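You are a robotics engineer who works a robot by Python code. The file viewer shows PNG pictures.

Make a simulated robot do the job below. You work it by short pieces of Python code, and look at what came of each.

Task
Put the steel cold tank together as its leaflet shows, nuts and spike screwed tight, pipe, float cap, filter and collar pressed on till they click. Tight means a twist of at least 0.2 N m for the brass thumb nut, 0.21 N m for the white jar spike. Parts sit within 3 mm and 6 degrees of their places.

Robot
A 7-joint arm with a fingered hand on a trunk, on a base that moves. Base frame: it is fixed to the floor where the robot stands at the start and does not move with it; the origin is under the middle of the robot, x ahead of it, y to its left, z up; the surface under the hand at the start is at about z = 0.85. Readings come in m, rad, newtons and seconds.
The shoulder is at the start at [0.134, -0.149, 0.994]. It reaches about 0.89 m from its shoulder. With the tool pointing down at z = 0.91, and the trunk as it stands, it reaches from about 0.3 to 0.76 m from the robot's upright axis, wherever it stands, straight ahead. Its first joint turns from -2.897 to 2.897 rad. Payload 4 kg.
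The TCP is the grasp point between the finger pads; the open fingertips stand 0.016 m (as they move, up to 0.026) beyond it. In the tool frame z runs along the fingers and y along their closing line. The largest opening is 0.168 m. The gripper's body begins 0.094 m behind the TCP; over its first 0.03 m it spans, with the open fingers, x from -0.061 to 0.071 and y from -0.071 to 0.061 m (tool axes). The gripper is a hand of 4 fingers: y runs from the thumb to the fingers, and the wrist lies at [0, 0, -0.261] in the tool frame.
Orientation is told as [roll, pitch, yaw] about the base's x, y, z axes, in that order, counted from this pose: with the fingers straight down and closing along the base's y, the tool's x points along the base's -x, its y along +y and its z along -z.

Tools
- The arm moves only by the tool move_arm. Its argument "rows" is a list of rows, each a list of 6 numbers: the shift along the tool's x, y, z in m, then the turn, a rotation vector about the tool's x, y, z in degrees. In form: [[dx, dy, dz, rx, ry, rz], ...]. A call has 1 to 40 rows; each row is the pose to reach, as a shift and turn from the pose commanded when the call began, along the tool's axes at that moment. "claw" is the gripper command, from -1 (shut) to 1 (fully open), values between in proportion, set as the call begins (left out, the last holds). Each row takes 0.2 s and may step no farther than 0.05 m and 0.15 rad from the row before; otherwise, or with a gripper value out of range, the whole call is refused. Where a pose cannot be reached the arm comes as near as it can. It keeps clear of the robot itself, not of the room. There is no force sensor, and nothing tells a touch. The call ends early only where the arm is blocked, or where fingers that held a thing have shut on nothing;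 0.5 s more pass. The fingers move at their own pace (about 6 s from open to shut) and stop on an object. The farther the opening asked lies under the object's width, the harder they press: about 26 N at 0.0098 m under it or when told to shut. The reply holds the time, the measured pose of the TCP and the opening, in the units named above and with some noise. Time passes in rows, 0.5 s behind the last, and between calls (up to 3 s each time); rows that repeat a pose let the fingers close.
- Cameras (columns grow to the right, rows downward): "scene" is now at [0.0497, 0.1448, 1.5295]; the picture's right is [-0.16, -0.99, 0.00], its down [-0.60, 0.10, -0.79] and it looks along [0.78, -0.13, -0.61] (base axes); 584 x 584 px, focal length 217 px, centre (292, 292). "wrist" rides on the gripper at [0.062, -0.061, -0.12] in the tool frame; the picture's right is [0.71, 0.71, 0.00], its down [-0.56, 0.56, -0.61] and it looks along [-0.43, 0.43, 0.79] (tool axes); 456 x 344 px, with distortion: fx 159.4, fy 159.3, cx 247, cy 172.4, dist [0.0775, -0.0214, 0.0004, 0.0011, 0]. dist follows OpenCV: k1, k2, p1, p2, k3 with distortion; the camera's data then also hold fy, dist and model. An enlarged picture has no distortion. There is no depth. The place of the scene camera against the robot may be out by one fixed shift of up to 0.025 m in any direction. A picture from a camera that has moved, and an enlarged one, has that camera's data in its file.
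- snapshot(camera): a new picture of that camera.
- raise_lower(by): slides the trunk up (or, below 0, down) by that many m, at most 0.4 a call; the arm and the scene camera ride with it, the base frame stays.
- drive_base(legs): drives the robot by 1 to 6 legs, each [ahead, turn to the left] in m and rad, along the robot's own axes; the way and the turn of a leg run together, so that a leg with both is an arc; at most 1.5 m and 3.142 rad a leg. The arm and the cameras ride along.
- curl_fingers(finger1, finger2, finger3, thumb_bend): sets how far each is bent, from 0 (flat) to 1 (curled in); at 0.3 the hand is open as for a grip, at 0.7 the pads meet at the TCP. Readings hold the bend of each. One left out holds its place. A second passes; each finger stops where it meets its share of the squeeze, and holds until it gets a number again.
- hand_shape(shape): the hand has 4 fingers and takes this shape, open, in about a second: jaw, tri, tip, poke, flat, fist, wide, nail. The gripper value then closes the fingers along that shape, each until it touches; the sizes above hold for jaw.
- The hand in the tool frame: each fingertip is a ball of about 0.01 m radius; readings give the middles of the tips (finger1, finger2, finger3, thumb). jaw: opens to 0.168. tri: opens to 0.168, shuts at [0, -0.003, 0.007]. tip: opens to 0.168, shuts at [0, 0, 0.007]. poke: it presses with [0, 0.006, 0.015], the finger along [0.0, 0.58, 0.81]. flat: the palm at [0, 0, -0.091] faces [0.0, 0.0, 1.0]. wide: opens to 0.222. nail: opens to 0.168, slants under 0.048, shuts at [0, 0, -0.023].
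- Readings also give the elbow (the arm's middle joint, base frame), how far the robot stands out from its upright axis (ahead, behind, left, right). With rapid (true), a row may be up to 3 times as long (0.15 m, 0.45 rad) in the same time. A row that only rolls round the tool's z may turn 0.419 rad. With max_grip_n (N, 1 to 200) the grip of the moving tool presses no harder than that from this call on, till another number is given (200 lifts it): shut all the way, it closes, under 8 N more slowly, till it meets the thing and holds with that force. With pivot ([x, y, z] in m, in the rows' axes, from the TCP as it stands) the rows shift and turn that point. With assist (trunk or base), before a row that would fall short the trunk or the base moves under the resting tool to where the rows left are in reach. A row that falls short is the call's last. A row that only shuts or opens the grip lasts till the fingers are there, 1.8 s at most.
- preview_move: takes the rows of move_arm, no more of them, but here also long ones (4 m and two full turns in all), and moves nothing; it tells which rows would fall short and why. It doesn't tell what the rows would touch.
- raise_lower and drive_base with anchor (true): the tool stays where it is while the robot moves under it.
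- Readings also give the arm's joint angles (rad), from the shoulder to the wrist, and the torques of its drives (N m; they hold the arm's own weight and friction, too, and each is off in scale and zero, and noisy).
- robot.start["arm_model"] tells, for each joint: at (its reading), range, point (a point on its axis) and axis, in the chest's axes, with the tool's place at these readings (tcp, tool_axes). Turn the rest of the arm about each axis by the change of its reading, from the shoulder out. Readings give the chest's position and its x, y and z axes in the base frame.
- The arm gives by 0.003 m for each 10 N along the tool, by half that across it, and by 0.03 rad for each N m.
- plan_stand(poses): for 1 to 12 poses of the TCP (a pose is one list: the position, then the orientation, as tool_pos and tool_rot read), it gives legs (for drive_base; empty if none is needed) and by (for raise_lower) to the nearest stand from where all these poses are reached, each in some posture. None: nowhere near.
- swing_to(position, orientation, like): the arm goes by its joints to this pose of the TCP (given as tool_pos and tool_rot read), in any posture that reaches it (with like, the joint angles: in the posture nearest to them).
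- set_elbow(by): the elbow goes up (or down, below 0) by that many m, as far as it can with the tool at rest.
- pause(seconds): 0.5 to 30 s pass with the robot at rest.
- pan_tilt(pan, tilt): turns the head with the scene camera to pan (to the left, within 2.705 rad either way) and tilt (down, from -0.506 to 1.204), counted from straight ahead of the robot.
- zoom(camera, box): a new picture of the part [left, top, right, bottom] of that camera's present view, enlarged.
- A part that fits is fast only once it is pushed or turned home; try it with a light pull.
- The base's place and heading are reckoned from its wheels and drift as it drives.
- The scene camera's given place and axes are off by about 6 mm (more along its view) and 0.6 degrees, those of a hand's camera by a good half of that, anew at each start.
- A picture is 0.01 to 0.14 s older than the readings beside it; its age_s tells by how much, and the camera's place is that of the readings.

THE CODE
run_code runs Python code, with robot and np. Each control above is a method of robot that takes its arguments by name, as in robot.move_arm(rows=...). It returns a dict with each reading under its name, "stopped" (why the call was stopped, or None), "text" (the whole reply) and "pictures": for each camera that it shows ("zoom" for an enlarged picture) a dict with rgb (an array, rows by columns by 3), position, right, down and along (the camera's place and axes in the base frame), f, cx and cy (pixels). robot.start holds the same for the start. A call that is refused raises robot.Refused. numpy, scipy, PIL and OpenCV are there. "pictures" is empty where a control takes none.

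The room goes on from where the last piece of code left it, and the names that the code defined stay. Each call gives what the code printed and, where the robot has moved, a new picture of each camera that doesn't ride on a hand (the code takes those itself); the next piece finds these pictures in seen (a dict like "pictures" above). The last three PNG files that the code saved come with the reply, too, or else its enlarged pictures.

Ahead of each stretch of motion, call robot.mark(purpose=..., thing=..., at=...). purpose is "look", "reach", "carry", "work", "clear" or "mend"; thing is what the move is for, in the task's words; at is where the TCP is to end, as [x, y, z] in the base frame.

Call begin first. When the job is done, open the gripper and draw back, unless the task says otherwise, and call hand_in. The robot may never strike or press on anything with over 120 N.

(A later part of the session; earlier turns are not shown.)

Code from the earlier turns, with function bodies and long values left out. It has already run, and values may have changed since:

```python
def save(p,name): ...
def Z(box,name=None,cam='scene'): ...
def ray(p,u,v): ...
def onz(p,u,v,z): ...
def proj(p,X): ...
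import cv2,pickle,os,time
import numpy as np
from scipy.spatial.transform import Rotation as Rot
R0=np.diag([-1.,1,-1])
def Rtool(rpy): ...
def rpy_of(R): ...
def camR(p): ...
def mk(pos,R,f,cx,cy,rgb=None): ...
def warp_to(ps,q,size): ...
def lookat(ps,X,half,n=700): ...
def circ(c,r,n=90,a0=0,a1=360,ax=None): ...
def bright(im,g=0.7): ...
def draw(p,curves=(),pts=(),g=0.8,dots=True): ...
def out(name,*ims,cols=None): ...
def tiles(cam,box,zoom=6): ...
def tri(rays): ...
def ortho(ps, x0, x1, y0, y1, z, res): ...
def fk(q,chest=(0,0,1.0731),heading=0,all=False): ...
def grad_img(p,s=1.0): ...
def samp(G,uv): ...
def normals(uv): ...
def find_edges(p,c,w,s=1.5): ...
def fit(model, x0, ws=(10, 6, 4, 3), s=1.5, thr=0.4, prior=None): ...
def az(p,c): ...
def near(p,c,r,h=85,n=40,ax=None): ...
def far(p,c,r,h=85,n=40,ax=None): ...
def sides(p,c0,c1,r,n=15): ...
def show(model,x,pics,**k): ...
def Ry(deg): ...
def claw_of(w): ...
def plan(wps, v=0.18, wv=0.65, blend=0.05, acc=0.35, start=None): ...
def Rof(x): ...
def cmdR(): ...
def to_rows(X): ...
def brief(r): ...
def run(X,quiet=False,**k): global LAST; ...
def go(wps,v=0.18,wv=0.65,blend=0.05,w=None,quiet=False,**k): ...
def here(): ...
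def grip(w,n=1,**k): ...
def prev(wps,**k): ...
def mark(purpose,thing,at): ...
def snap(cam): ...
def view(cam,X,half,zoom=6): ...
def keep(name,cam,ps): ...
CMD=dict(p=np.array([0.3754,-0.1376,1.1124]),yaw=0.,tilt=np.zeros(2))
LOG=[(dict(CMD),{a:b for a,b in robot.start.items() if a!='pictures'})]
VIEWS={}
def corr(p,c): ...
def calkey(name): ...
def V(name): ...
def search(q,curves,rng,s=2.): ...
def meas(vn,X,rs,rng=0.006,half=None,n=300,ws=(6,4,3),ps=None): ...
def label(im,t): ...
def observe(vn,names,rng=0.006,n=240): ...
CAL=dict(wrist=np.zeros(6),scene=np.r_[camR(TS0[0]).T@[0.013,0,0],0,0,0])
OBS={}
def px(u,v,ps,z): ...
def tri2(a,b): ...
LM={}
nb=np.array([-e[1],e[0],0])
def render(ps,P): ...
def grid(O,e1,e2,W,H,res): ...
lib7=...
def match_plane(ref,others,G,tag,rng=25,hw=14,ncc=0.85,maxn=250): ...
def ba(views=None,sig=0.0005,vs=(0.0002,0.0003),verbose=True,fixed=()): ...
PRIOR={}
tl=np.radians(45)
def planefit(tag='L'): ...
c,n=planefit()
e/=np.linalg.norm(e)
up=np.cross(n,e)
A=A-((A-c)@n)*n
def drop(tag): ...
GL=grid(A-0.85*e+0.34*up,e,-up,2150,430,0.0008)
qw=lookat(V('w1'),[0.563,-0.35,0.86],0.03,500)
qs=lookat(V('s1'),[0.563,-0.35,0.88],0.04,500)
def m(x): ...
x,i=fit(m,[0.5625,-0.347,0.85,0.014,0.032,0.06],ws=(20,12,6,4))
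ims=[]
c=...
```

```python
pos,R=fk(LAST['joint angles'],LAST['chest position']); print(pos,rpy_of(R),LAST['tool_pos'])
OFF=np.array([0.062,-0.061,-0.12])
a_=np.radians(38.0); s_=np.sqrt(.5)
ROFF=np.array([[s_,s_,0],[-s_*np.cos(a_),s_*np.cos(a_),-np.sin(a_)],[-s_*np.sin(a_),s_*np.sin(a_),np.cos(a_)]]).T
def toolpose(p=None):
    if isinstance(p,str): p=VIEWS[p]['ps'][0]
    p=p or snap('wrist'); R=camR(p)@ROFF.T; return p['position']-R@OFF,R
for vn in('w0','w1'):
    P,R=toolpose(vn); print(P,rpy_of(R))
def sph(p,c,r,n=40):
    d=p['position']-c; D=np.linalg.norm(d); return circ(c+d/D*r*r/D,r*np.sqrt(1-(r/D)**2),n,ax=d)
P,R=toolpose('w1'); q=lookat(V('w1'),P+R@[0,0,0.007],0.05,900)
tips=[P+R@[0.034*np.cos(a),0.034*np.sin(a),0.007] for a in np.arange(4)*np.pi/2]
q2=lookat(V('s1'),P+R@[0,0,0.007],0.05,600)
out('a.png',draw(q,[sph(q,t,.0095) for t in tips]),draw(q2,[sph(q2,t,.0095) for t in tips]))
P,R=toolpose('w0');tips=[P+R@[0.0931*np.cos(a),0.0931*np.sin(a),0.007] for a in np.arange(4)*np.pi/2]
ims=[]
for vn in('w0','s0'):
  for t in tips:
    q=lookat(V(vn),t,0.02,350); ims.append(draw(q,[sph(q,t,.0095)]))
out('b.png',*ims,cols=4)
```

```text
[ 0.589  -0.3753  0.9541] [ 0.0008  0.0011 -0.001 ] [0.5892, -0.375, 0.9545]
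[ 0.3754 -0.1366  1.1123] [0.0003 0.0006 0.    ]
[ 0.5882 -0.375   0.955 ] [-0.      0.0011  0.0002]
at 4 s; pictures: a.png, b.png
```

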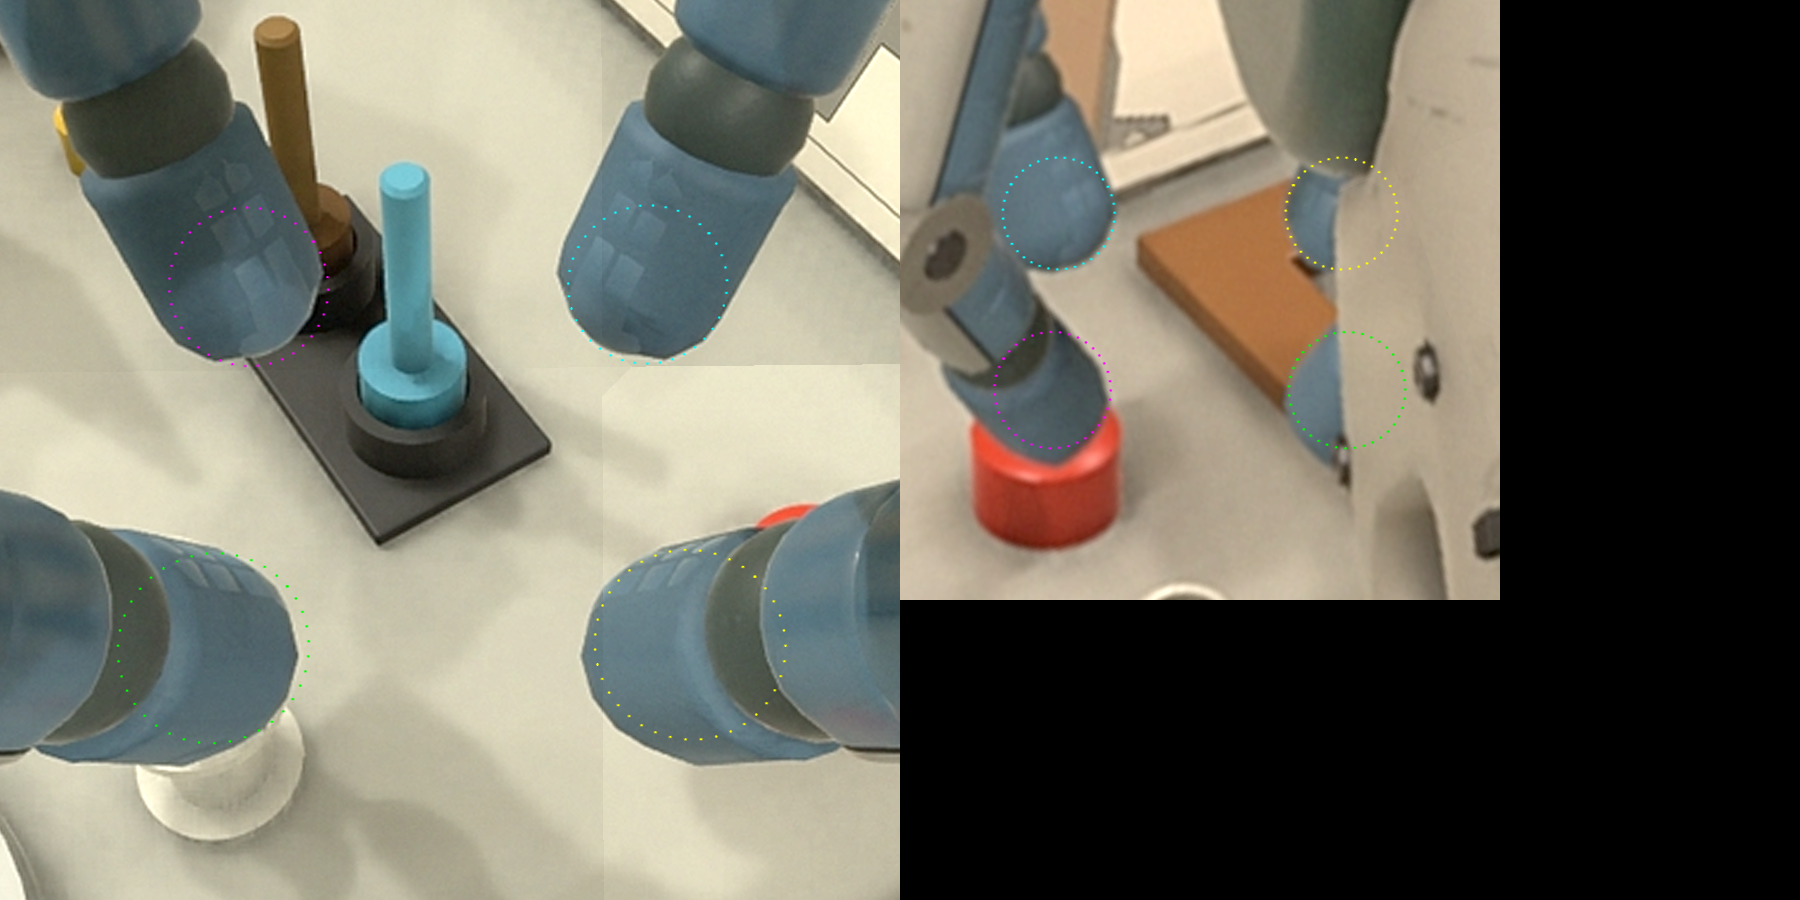

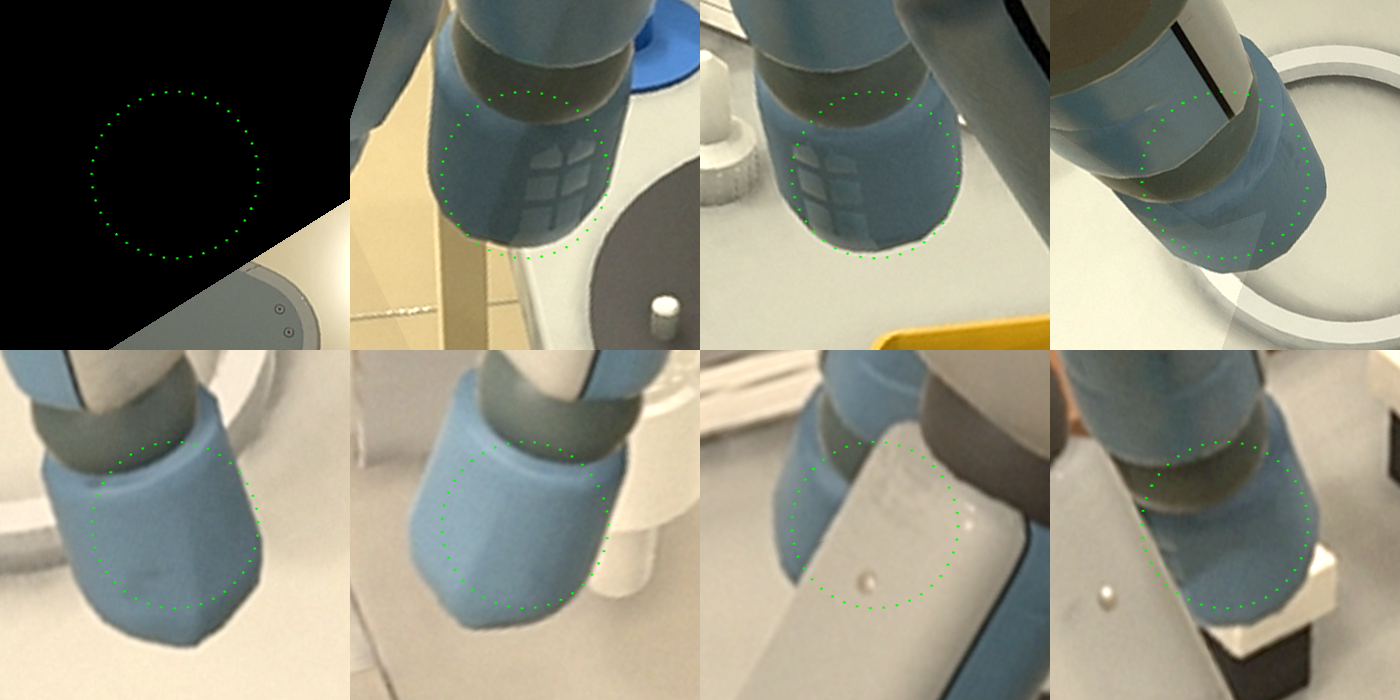

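```python
PRIOR['wrist']=(np.array([-0.001,0,0,0,0,0]),np.array([.0003,.0015,.0015,.005,.005,.005]))
ba(sig=0.0003,verbose=False)
mark('reach','pipe',[0.5636,-0.3482,0.901])
r=go([([0.5636,-0.3482,0.948],0),([0.5636,-0.3482,0.935],0)],v=0.08)
keep('w2','wrist',tiles('wrist',[0,0,456,344],3.5))
keep('s2','scene',tiles('scene',[325,290,420,385]))
qw=lookat(V('w2'),[0.563,-0.347,0.885],0.03,600); qs=lookat(V('s2'),[0.563,-0.347,0.89],0.05,600)
def m(x):
    X,Y,z,r0,h1,h2,r2=x
    return [(qw,near(qw,[X,Y,z+.002],r0,80)),(qw,near(qw,[X,Y,z+h1],r0,130)),(qw,circ([X,Y,z+h2],r2,40)),(qs,near(qs,[X,Y,z+.002],r0,130)),(qs,near(qs,[X,Y,z+h1],r0,130)),(qs,circ([X,Y,z+h2],r2,40))]+[(qs,s) for s in sides(qs,[X,Y,z+.037],[X,Y,z+.057],.009)]
x,i=fit(m,[0.5633,-0.3467,0.851,0.014,0.0315,0.06,.006],ws=(20,12,6,4)); print(x,i)
out('a.png',*show(m,x,[qw,qs])); print(toolpose()[0])
```

```text
scene [-7.58 -3.25 11.15  7.48 10.12  0.77] +- [2.24 2.98 2.69 3.54 2.85 3.74]
wrist [-1.   -0.07 -0.11 -0.13  0.18 -3.07] +- [0.3  1.48 1.48 4.   1.72 1.69]
t 5.7 stop None pos [0.5638, -0.3481, 0.9325] err mm [ 0.2  0.1 -2.5] rot [ 0.   -0.11  0.  ] gap 0.0495
  q [0.618, -0.017, 0.562, 1.422, 0.0, 1.159, -2.169] tq [0.33, 0.03, -14.83, -6.54, 0.02, 0.1, 0.1] chest [0.0008, -0.0001, 1.0728]
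[ 0.5635 -0.3469  0.8507  0.0141  0.0318  0.0606  0.006 ] {'inl': 0.56, 'med': 0.75}
[ 0.5643 -0.3484  0.9328]
at 6 s; pictures: scene, a.png
```

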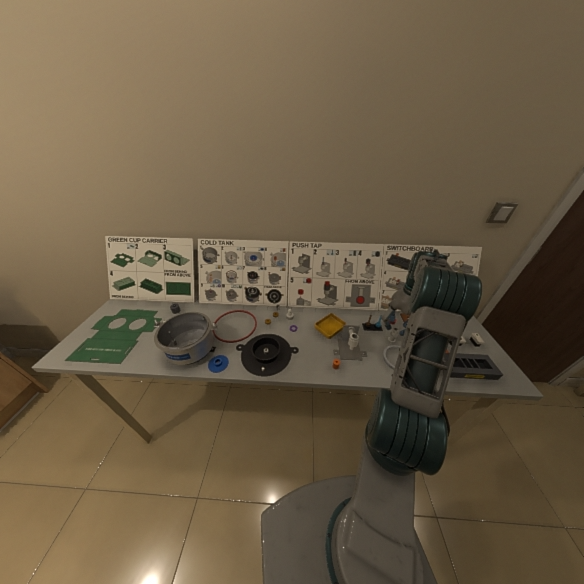

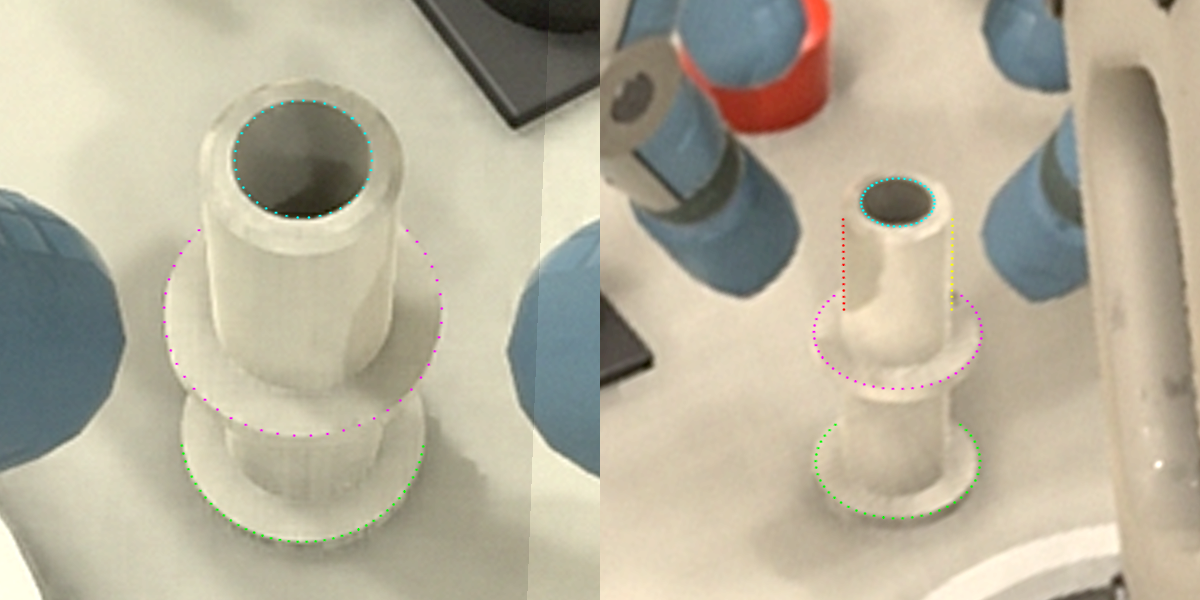

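```python
def tp():
    P,R=toolpose(); print('  true',P,'err',np.round((P-CMD['p'])*1e3,2),'rot',np.round(np.degrees(rpy_of(R)),2)); return P,R
tp()
r=go([([0.5633,-0.3468,0.902],0)],v=0.05,w=0.034)
tp()
```

```text
true [ 0.5643 -0.3484  0.9328] err [ 0.66 -0.19 -2.22] rot [-0.08 -0.06 -0.03]
t 7.1 stop None pos [0.5642, -0.3487, 0.9019] err mm [ 0.9 -1.9 -0.1] rot [ 0.   -0.11  0.  ] gap 0.0344
  q [0.62, -0.019, 0.6, 1.473, 0.0, 1.068, -2.171] tq [-0.44, -0.12, -14.94, -5.89, 0.11, -0.08, 0.16] chest [0.0007, 0.0, 1.0728]
  true [ 0.5642 -0.3486  0.9014] err [ 0.91 -1.77 -0.63] rot [-0.11  0.1   0.07]
at 7 s; pictures: scene
```

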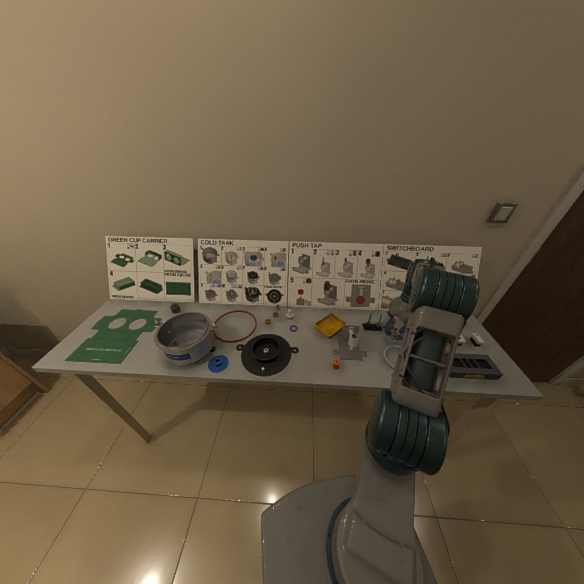

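```python
r=go([([0.5628,-0.3455,0.902],0)],v=0.02,w=0.025)
tp()
```

```text
t 7.7 stop None pos [0.5637, -0.3447, 0.9022] err mm [0.9 0.8 0.2] rot [ 0.   -0.11  0.  ] gap 0.0258
  q [0.616, -0.019, 0.592, 1.484, 0.0, 1.065, -2.166] tq [-0.2, -0.09, -14.92, -6.29, 0.14, 0.09, 0.13] chest [0.0007, 0.0, 1.0728]
  true [ 0.5626 -0.3444  0.9015] err [-0.2   1.06 -0.52] rot [0.03 0.05 0.  ]
at 8 s; pictures: scene
```

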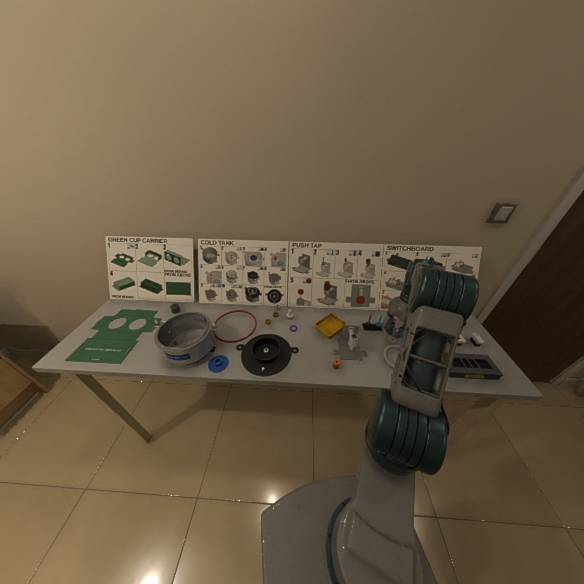

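```python
P,R=tp()
keep('w3','wrist',tiles('wrist',[0,0,456,344],3.5))
qw=lookat(V('w3'),[0.563,-0.347,0.895],0.03,800)
def m(x):
    X,Y,z=x; r0,h1,h2,r2=.0141,.0318,.0606,.006
    return [(qw,near(qw,[X,Y,z+.002],r0,40)),(qw,near(qw,[X,Y,z+h1],r0,30)),(qw,circ([X,Y,z+h2],r2,60))]
x,i=fit(m,[0.5635,-0.3469,0.8507],ws=(30,20,12,6,4),s=2); print(x,i)
out('a.png',*show(m,x,[qw]))
```

```text
true [ 0.5626 -0.3444  0.9015] err [-0.2   1.06 -0.52] rot [0.03 0.05 0.  ]
[ 0.5627 -0.3458  0.8509] {'inl': 0.71, 'med': 0.55}
at 8 s; pictures: a.png
```

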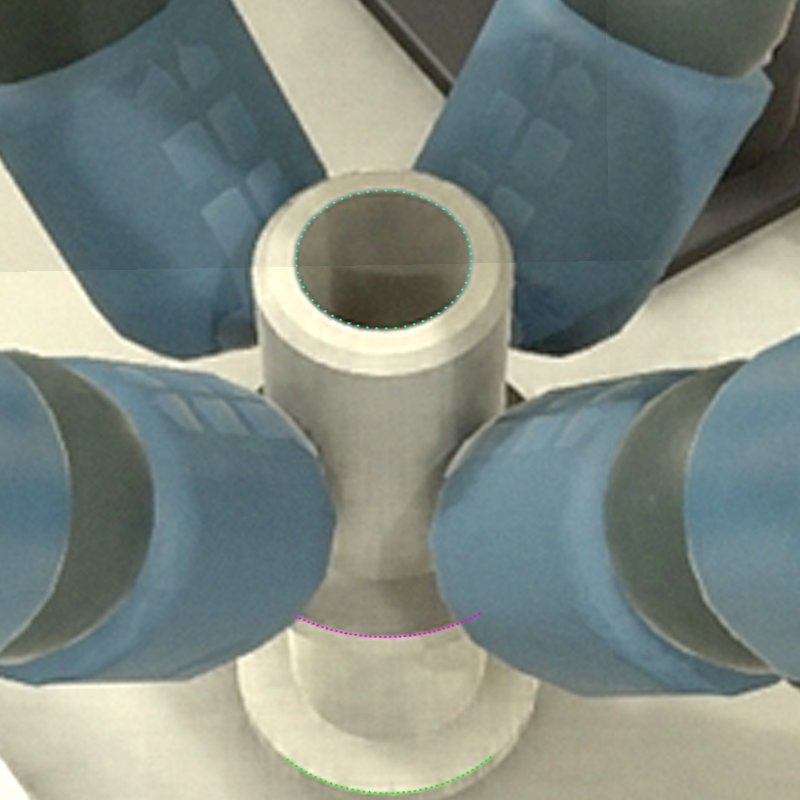

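```python
drop('M')
GL2=grid(A+0.1*e*np.sign(-e[1])+0.34*up,e,-up,1500,680,0.0005)
match_plane('w1',['w0','s0','s1','w2','w3'],GL2,'M',maxn=400)
LM['teal']=(tri([ray(lookat(V('s1'),[0.58,-0.377,0.88],0.1),0,0)]*1+[ray(V('w1')[0],0,0)])[0],[.003])
a=np.array([0.72-0.0005*70,-0.2-0.0005*336,.85]); b=np.array([0.72-0.0005*75,-0.2-0.0005*137,.85])
def rawray(vn,X):
    p=VIEWS[vn]['ps'][0]; d=camR(p).T@(X-p['position']); q=V(vn)[0]; return q['position'],camR(q)@d/np.linalg.norm(d)
X,e_=tri([rawray('s1',a),rawray('w1',b)]); print(X,e_); LM['teal']=(X,[.003])
ims=observe('w2',['collar','float'])+observe('w3',['collar','float'])
for vn in('s1','w0','w1','w2','w3'): ims+=observe(vn,['teal'],rng=.004)
out('a.png',*ims,cols=5)
out('b.png',*[bright(ortho(V(v),0.4,0.75,-0.6,-0.25,0.857,0.0007)) for v in('w1','w2','w3')])
print([VIEWS[v]['ps'][0]['age_s'] for v in('w0','w1','w2','w3')])
```

```text
w1 w0 2
w1 s0 8
w1 s1 17
w1 w2 11
w1 w3 3
[ 0.6347 -0.3209  0.9194] [0.00017362447834537076, 0.00017362447834522266]
[0.026, 0.04, 0.016, 0.022]
at 8 s; pictures: a.png, b.png
```

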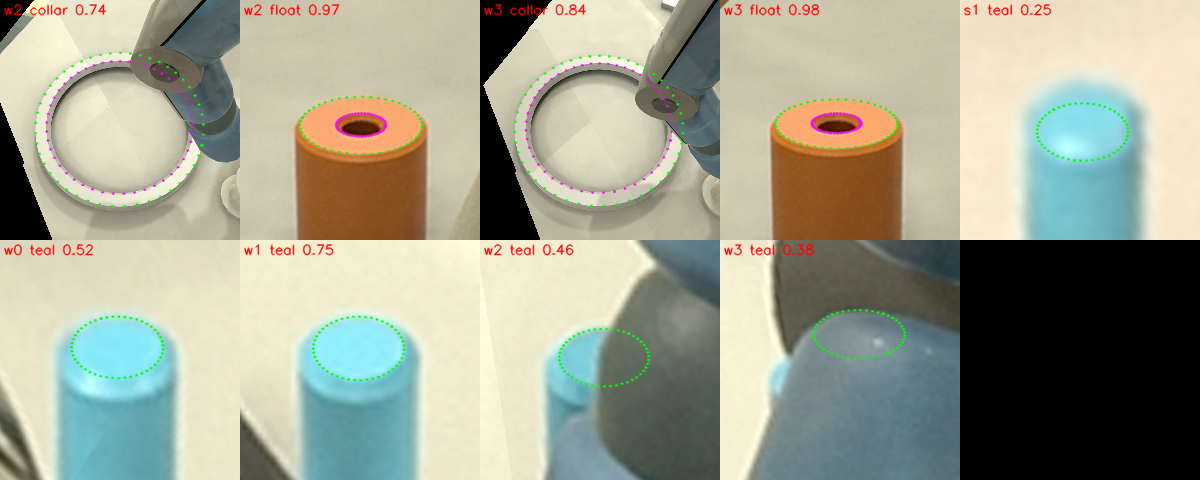

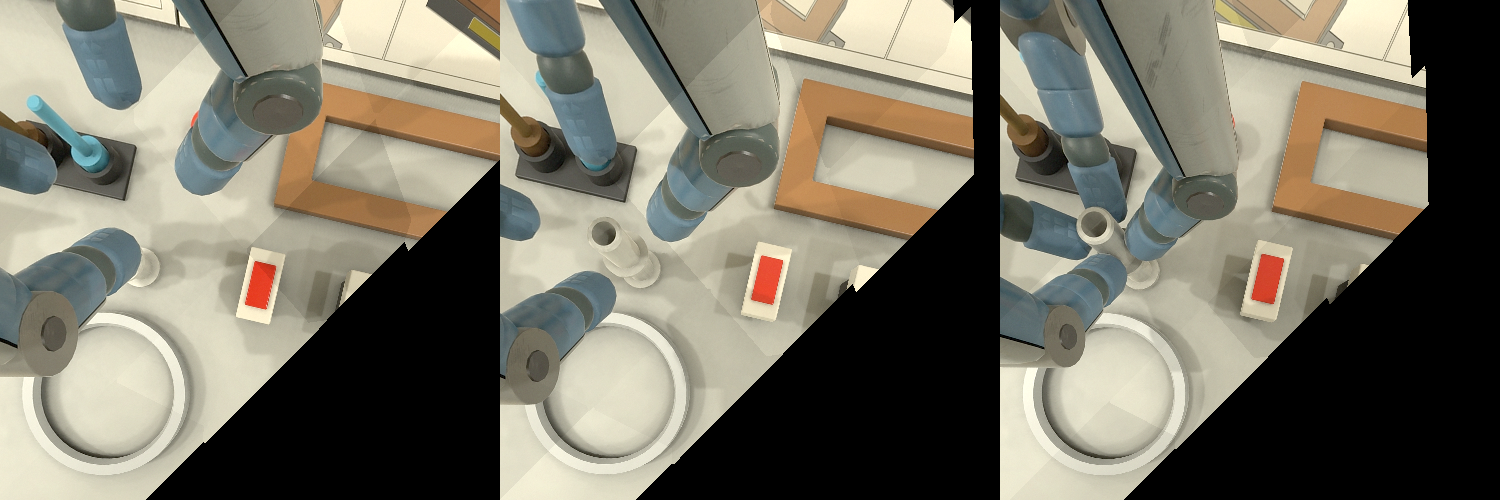

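```python
for k in[('w2','teal'),('w3','teal'),('s1','teal')]: OBS.pop(k)
LM['pipetop']=(np.array([0.5632,-0.3465,0.9113]),[.006])
ims=[]
for vn in('s1','s2','w2','w3'): ims+=observe(vn,['pipetop'],rng=.003)
GT=grid(np.array([0.72,-0.25,0.857]),np.array([0,-1.,0]),np.array([-1.,0,0]),900,500,0.0004)
match_plane('w1',['w0','w2','w3'],GT,'T',maxn=200,ncc=.95,rng=12)
ba(sig=0.0003,vs=(0.001,0.001))
for vn in('w0','w1','w2','w3'):
    P,R=toolpose(vn); rd=VIEWS[vn]['read']; c=VIEWS[vn]['cmd']['p']; print(vn,np.round((P-c)*1e3,1),np.round(rpy_of(R)*1e3,1),np.round((rd['tool_pos']-c)*1e3,1),np.round((fk(rd['joint angles'],rd['chest position'])[0]-c)*1e3,1), np.round(camR(VIEWS[vn]['ps'][0]).T@(P-c)*1e3,1))
```

```text
w1 w0 0
w1 w2 2
w1 w3 2
scene [-5.84 -7.4   7.71  2.92  6.47  1.28] +- [2.93 3.23 3.16 3.74 3.07 4.04]
wrist [-1.   -0.09 -0.06 -0.09  0.94 -2.3 ] +- [0.3  1.48 1.48 3.97 3.04 3.04]
s0 18 med 0.19 [ 0.11 -0.1   0.05 -0.11 -0.12 -0.03]
s1 60 med 0.11 [-0.18  0.09 -0.    0.13  0.14  0.06]
s2 1 med 0.02 [ 0.04 -0.02 -0.02  0.02  0.04 -0.02]
w0 48 med 0.06 [ 0.    0.06 -0.16  0.56  0.26  0.33]
w1 32 med 0.15 [ 0.13 -0.67  0.26 -0.36 -0.2   0.14]
w2 16 med 0.21 [ 0.41  0.13  0.22 -0.16  0.67  0.23]
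w3 8 med 0.54 [-0.52  0.43 -0.35 -0.04 -0.7  -0.79]
float [ 0.4828 -0.0839  0.8793] r [11.02  4.44] {'s0': 0.5, 'w0': 1.1, 'w1': 0.5, 'w2': 0.7, 'w3': 0.4}
nut1 [0.7372 0.1357 0.8659] r [13.41  2.8 ] {'s0': 0.1, 'w0': 0.1}
nut2 [0.7743 0.098  0.8661] r [13.35  2.82] {'s0': 0.1, 'w0': 0.1}
washer [0.6864 0.0327 0.8562] r [17.02  9.03] {'s0': 0.1, 'w0': 0.1}
earR [0.5756 0.0471 0.8547] r [15.    3.77] {'s0': 0.3, 'w0': 0.2}
earL [0.6231 0.2533 0.8559] r [14.87  3.59] {'s0': 0.3, 'w0': 0.2}
lidstub [0.5798 0.1546 0.8716] r [7.22 4.61] {'s0': 0.1, 'w0': 0.0}
cup [0.5799 0.1547 0.8853] r [53.   48.77] {'s0': 0.0, 'w0': 0.0}
scr1 [ 0.541  -0.106   0.8558] r [4.46] {'s0': 0.2, 'w0': 0.2}
scr2 [ 0.5173 -0.2064  0.8565] r [4.33] {'s0': 0.9, 'w0': 0.5}
collar [ 0.4747 -0.3243  0.86  ] r [56.06 48.79] {'w0': 1.1, 'w1': 0.1, 's1': 1.7, 'w2': 0.5, 'w3': 0.6}
teal [ 0.6344 -0.3208  0.9198] r [3.] {'w0': 0.7, 'w1': 0.5}
pipetop [ 0.5629 -0.3462  0.9119] r [5.97] {'s1': 0.3, 's2': 0.0, 'w2': 2.7, 'w3': 1.3}
w0 [ 0.   1.  -0.1] [0.3 0.6 0. ] [ 1.  -0.4  0.2] [ 0.8 -0.4  0.2] [0.7 0.5 0.6]
w1 [-0.3  1.5  0. ] [-0.   1.1  0.2] [ 0.7  1.5 -0.5] [ 0.5  1.2 -0.9] [1.3 0.7 0.5]
w2 [ 0.7 -0.2 -2.2] [-1.3 -1.  -0.5] [ 0.2  0.1 -2.5] [ 0.8 -0.6 -2.2] [-0.6 -1.1  2. ]
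w3 [-0.2  1.1 -0.5] [0.5 0.8 0. ] [0.9 0.8 0.2] [ 0.9 -0.2  0.5] [0.9 0.2 0.8]
at 8 s; pictures: none, as the robot has not moved
```

```python
r=grip(0.0)
P,R=tp()
keep('w4','wrist',view('wrist',P+R@[0,0,.015],0.035))
qw=lookat(V('w4'),P+R@[0,0,.015],0.03,800)
out('a.png',bright(qw['rgb'])); print(r['text'])
```

```text
t 9.0 stop None pos [0.5636, -0.3448, 0.9021] err mm [0.8 0.7 0.1] rot [ 0.   -0.11  0.  ] gap 0.018
  q [0.616, -0.019, 0.593, 1.484, 0.0, 1.065, -2.166] tq [-0.08, -0.13, -15.03, -6.01, 0.12, 0.01, 0.11] chest [0.0007, 0.0, 1.0728]
  tips [[0.0152, -0.0006, 0.0039], [0.0002, 0.0142, 0.0056], [-0.015, 0.0, 0.0042], [0.0001, -0.0153, 0.0046]] [0.68, 0.68, 0.68, 0.66]
  true [ 0.5626 -0.3446  0.9014] err [-0.23  0.91 -0.61] rot [0.05 0.06 0.01]
time: 9.0
tool_pos: [0.5636, -0.3448, 0.9021]
tool_rot: [0.0, -0.002, 0.0]
finger_gap: 0.018
shape: jaw
bend: [0.68, 0.68, 0.68, 0.66]
fingertips: [[0.0152, -0.0006, 0.0039], [0.0002, 0.0142, 0.0056], [-0.015, 0.0, 0.0042], [0.0001, -0.0153, 0.0046]]
joint angles: [0.616, -0.019, 0.593, 1.484, 0.0, 1.065, -2.166]
joint torques: [-0.08, -0.13, -15.03, -6.01, 0.12, 0.01, 0.11]
elbow: [0.3401, -0.1945, 1.2726]
joints allow a turn about the tool's z of: [5.411, -0.873]
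trunk travel left (down, up): [-0.557, 0.033]
robot x, y, heading: [-0.0003, -0.003, -0.005]
stands out: [0.632, 0.255, 0.267, 0.429]
chest position: [0.0007, 0.0, 1.0728]
chest axes: [[1.0, 0.0, -0.0001], [0.0, 1.0, 0.0001], [0.0001, -0.0001, 1.0]]
head pan, tilt: [-0.164, 0.653]
at 9 s; pictures: scene, a.png
```

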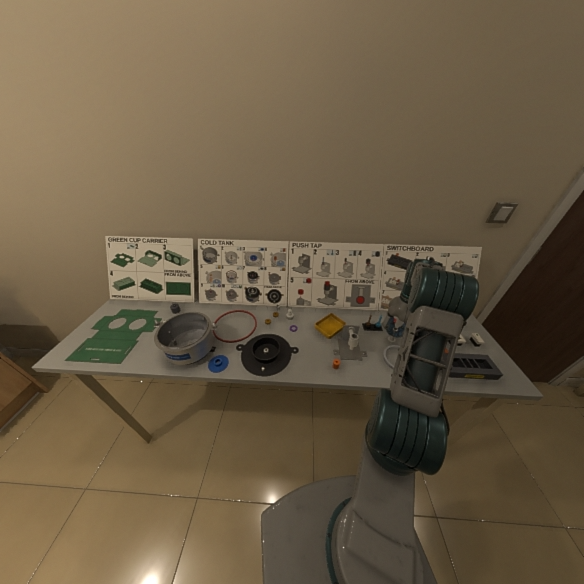

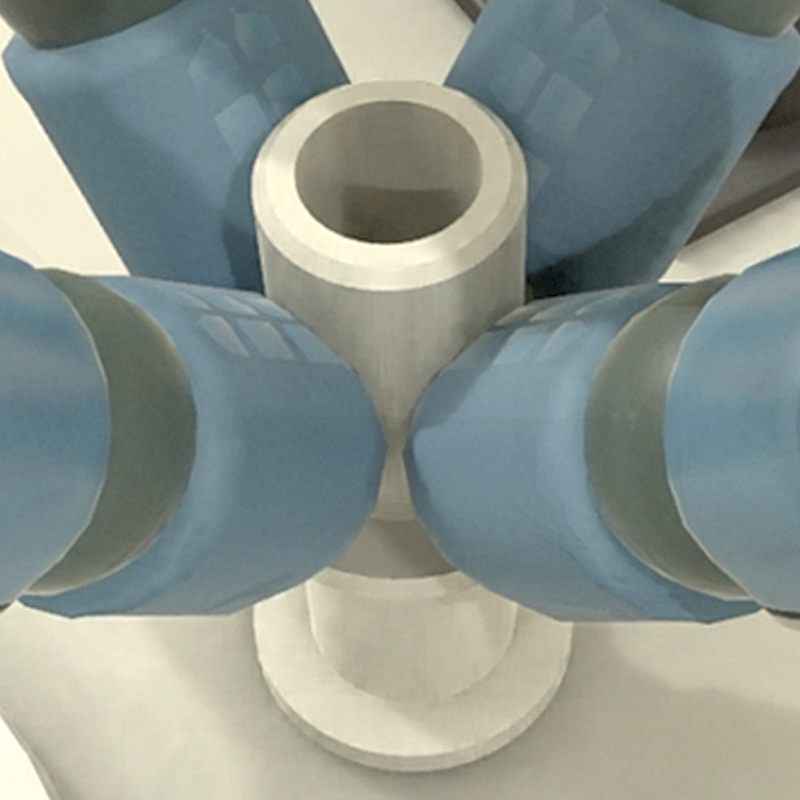

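```python
mark('carry','pipe',[0.615,0.435,1.07])
r=go([([0.5628,-0.3455,1.07],0),([0.492,0.005,1.07],28)],v=0.2,blend=0.085)
r=robot.drive_base(legs=[[0,1.095],[0.32,0],[0,-0.795]]); print(r['text'])
```

```text
t 12.7 stop None pos [0.4911, 0.0042, 1.0688] err mm [-0.9 -0.8 -1.2] rot [ 0.   -0.06 27.85] gap 0.0177
  q [0.162, -0.279, -0.211, 1.93, -0.003, 1.422, -1.934] tq [0.42, 0.52, -5.61, -6.77, 0.04, 0.07, 0.15] chest [0.0005, 0.0001, 1.073]
time: 20.4
tool_pos: [0.5849, 0.4769, 1.0696]
tool_rot: [-0.001, -0.002, 0.85]
finger_gap: 0.0172
shape: jaw
bend: [0.68, 0.68, 0.68, 0.66]
fingertips: [[0.0152, -0.0006, 0.0039], [0.0006, 0.0143, 0.0057], [-0.015, 0.0, 0.0042], [-0.0005, -0.0151, 0.006]]
joint angles: [0.162, -0.279, -0.209, 1.929, -0.009, 1.422, -1.93]
joint torques: [-0.05, -0.03, -6.0, -6.55, 0.15, 0.04, 0.11]
elbow: [0.3302, 0.3449, 1.3359]
trunk travel left (down, up): [-0.557, 0.033]
robot x, y, heading: [0.1282, 0.2967, 0.37]
stands out: [0.557, 0.257, 0.267, 0.267]
chest position: [0.1277, 0.2961, 1.0732]
chest axes: [[0.934, 0.3573, 0.0], [-0.3573, 0.934, -0.0001], [0.0, 0.0001, 1.0]]
head pan, tilt: [-0.164, 0.653]
at 20 s; pictures: scene
```

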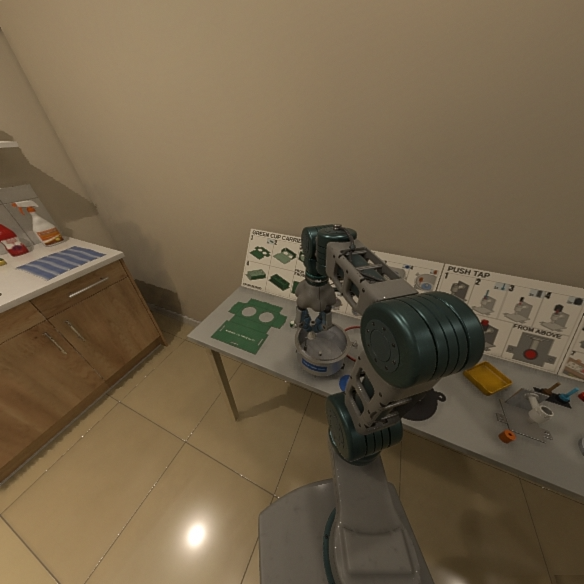

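```python
HEAD=np.arctan2(0.3573,0.934); Hm=Rot.from_euler('z',HEAD).as_matrix()
BASE=np.array([0.1277,0.2961,0])-Hm@[0.0005,0.0001,0]
CMD['p']=BASE+Hm@CMD['p']; CMD['yaw']+=np.degrees(HEAD); print(CMD)
LAST=r; LOG.append((dict(CMD),{a:b for a,b in r.items() if a!='pictures'}))
STAND=1
def keep(name,cam,ps):
    VIEWS[name]=dict(cam=cam,ps=ps,cmd=dict(CMD),read=LOG[-1][1],stand=STAND); pickle.dump(VIEWS[name],open('v_%s.pkl'%name,'wb')); return ps
P,R=tp()
keep('w5','wrist',tiles('wrist',[0,0,456,344],3.5))
keep('s5','scene',tiles('scene',[205,228,584,470]))
keep('w5z','wrist',view('wrist',P+R@[0,0,.015],0.035))
out('a.png',bright(ortho(V('s5'),0.35,0.95,-0.3,0.7,0.851,0.0007)))
out('b.png',bright(ortho(V('w5'),0.35,0.95,-0.1,0.9,0.851,0.0007)))
out('c.png',bright(lookat(V('w5z'),P+R@[0,0,.015],0.03,700)['rgb']),bright(lookat(V('s5'),P+R@[0,0,.015],0.05,700)['rgb']))
```

```text
{'p': array([0.585 , 0.4763, 1.07  ]), 'yaw': np.float64(48.934260674770314), 'tilt': array([0., 0.])}
  true [0.5861 0.4776 1.0705] err [1.07 1.29 0.47] rot [ 0.1   0.13 48.68]
at 20 s; pictures: a.png, b.png, c.png
```

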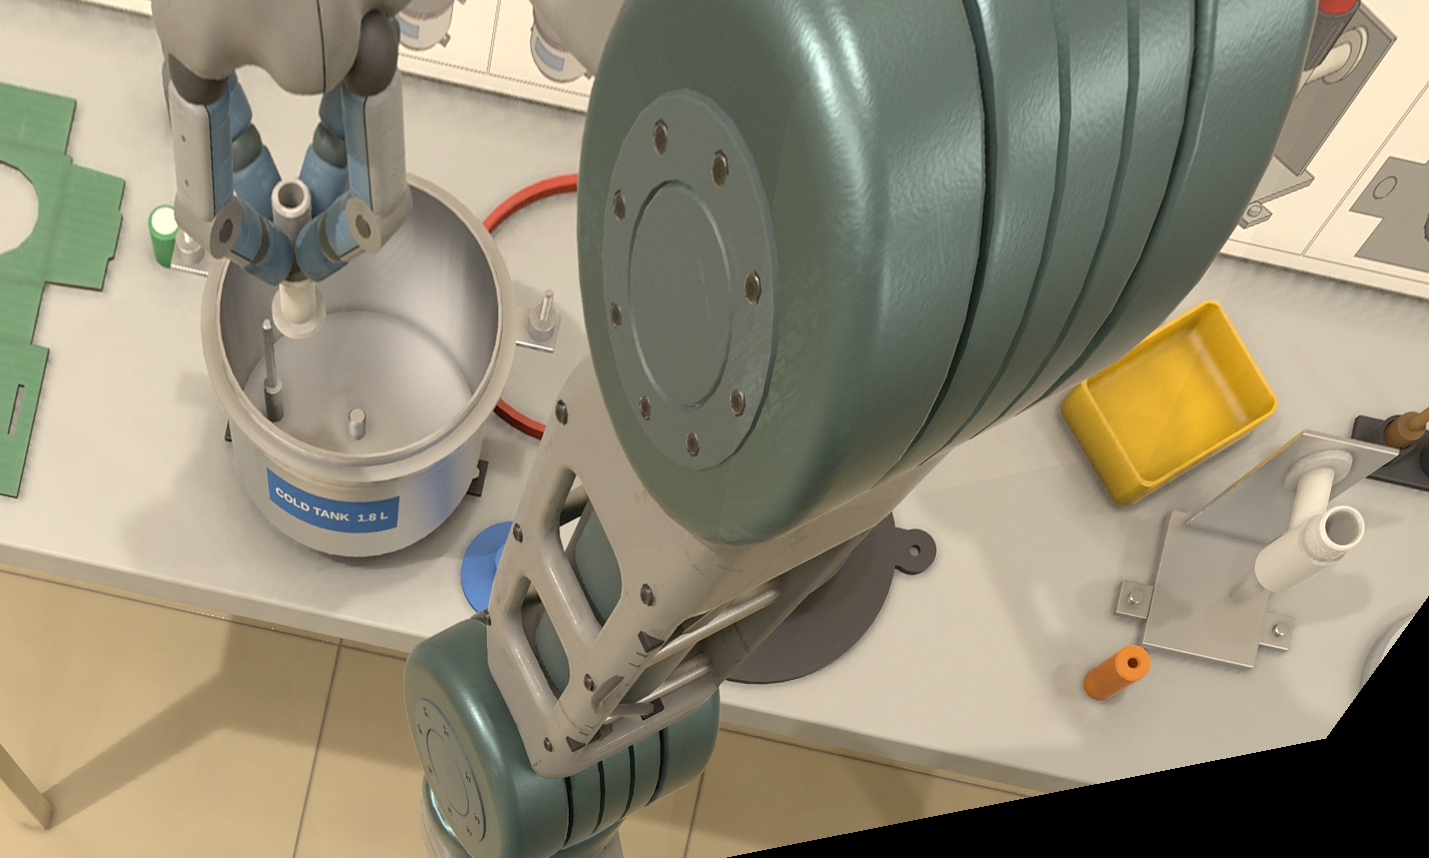

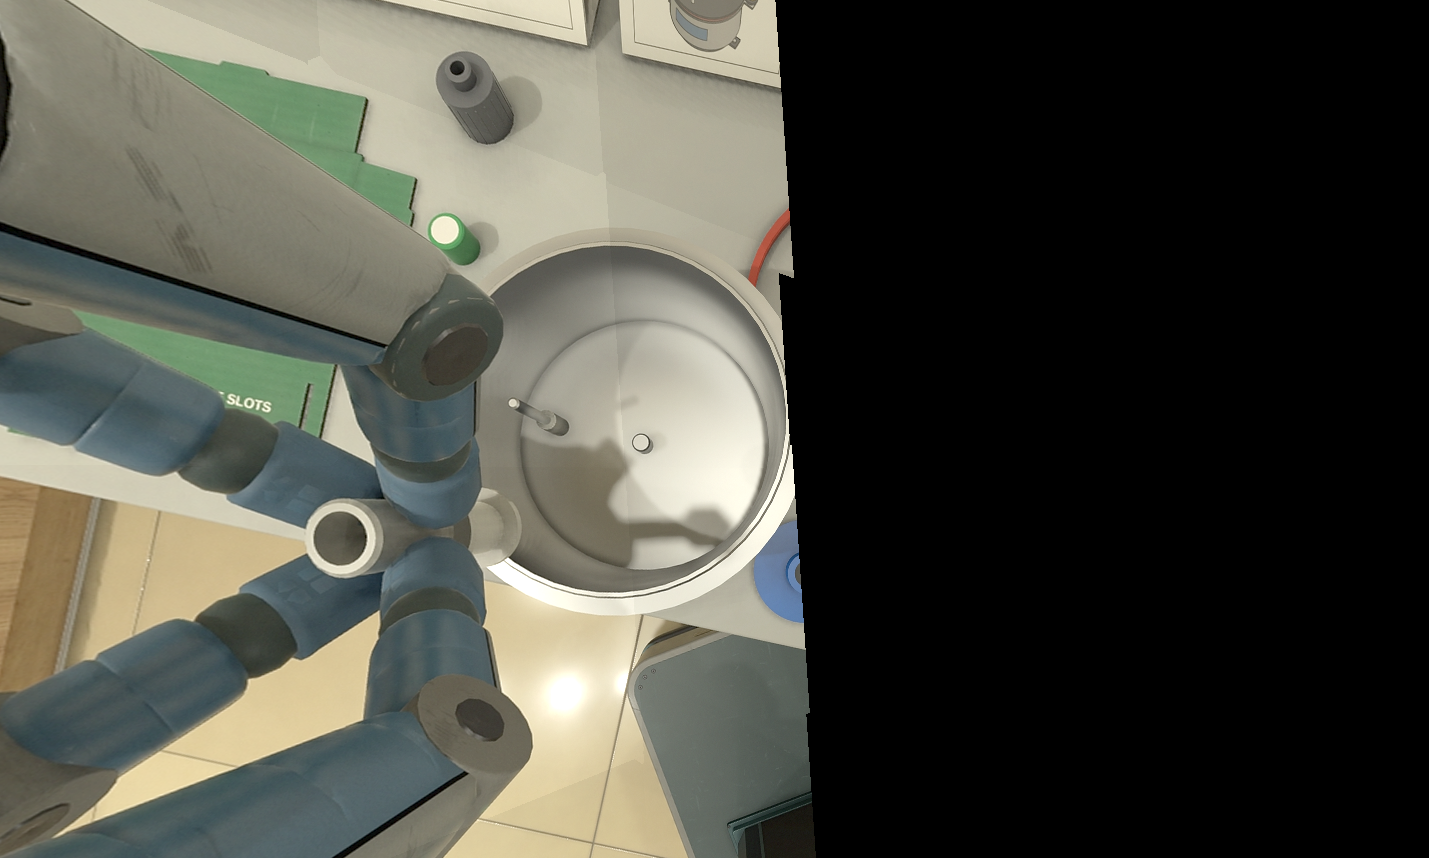

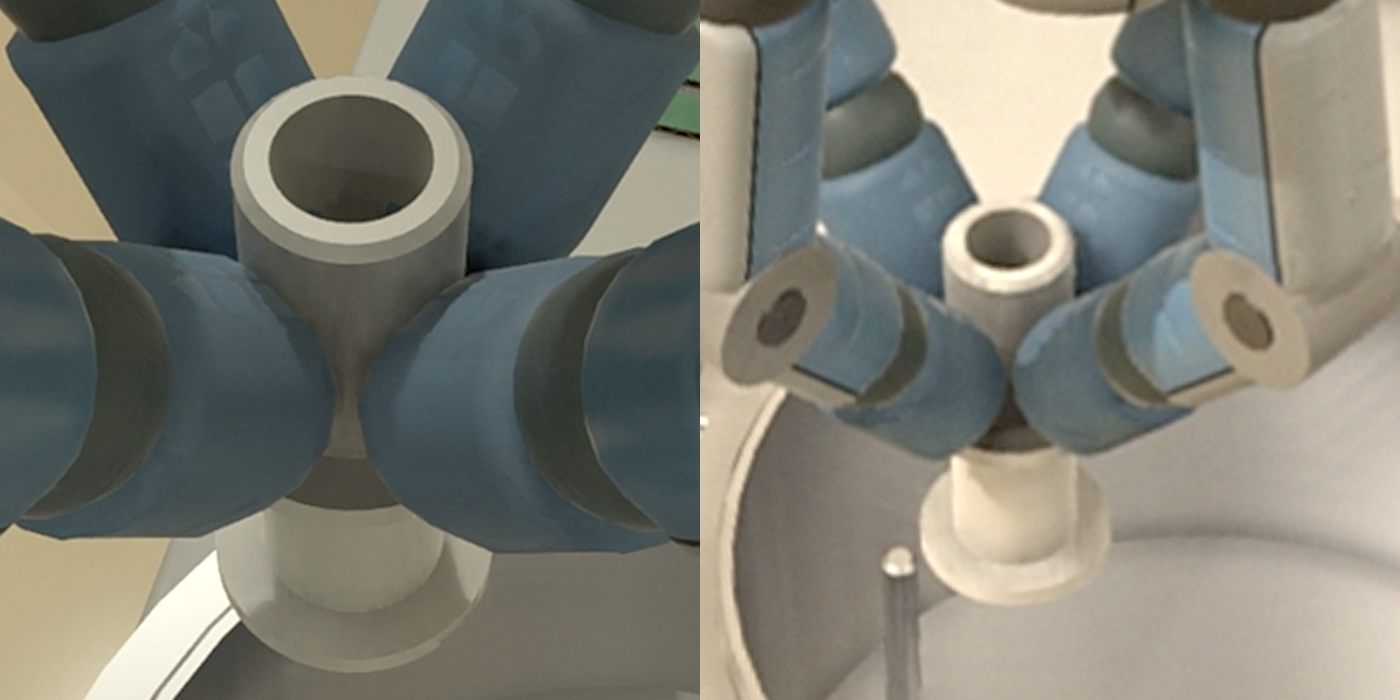

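```python
def oray(vn,X):
    o=V(vn)[0]['position']; d=np.array(X)-o; return o,d/np.linalg.norm(d)
def t5(a,b): return tri([oray('s5',[.95-.0007*a[1],.7-.0007*a[0],.851]),oray('w5',[.95-.0007*b[1],.9-.0007*b[0],.851])])
for k,a,b,rs in[('stub',(357,415),(640,442),[.005]),('rod',(267,324),(513,403),[.0022]),('filter',(164,221),(445,230),[.011,.009]),('rim',(360,311),(610,418),[.084,.082]),('p5top',(290,194),(339,538),[.006])]:
    X,e_=t5(a,b); LM[k]=(X,rs); print(k,X,e_)
ims=observe('s5',['stub','rod','filter','rim','p5top'],rng=.003)+observe('w5',['stub','rod','filter','rim','p5top'],rng=.003)+observe('s1',['stub','rod','rim'],rng=.012)+observe('s5',['float','earR','scr1','scr2'],rng=.012)
out('a.png',*ims,cols=6)
out('b.png',bright(lookat(V('s5'),[0.64,0.45,0.93],0.13,1000)['rgb']))
```

```text
stub [0.6372 0.4487 0.8787] [0.001780142870536345, 0.001780142870536209]
rod [0.6501 0.5054 0.934 ] [0.0011709560135801853, 0.0011709560135801085]
filter [0.783  0.5825 0.8626] [0.0008121314631876365, 0.0008121314631877117]
rim [0.6375 0.4484 0.9575] [0.0012366738540019974, 0.001236673854002021]
p5top [0.5865 0.4831 1.0767] [0.0010845340185037234, 0.0010845340185037834]
at 20 s; pictures: a.png, b.png
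```

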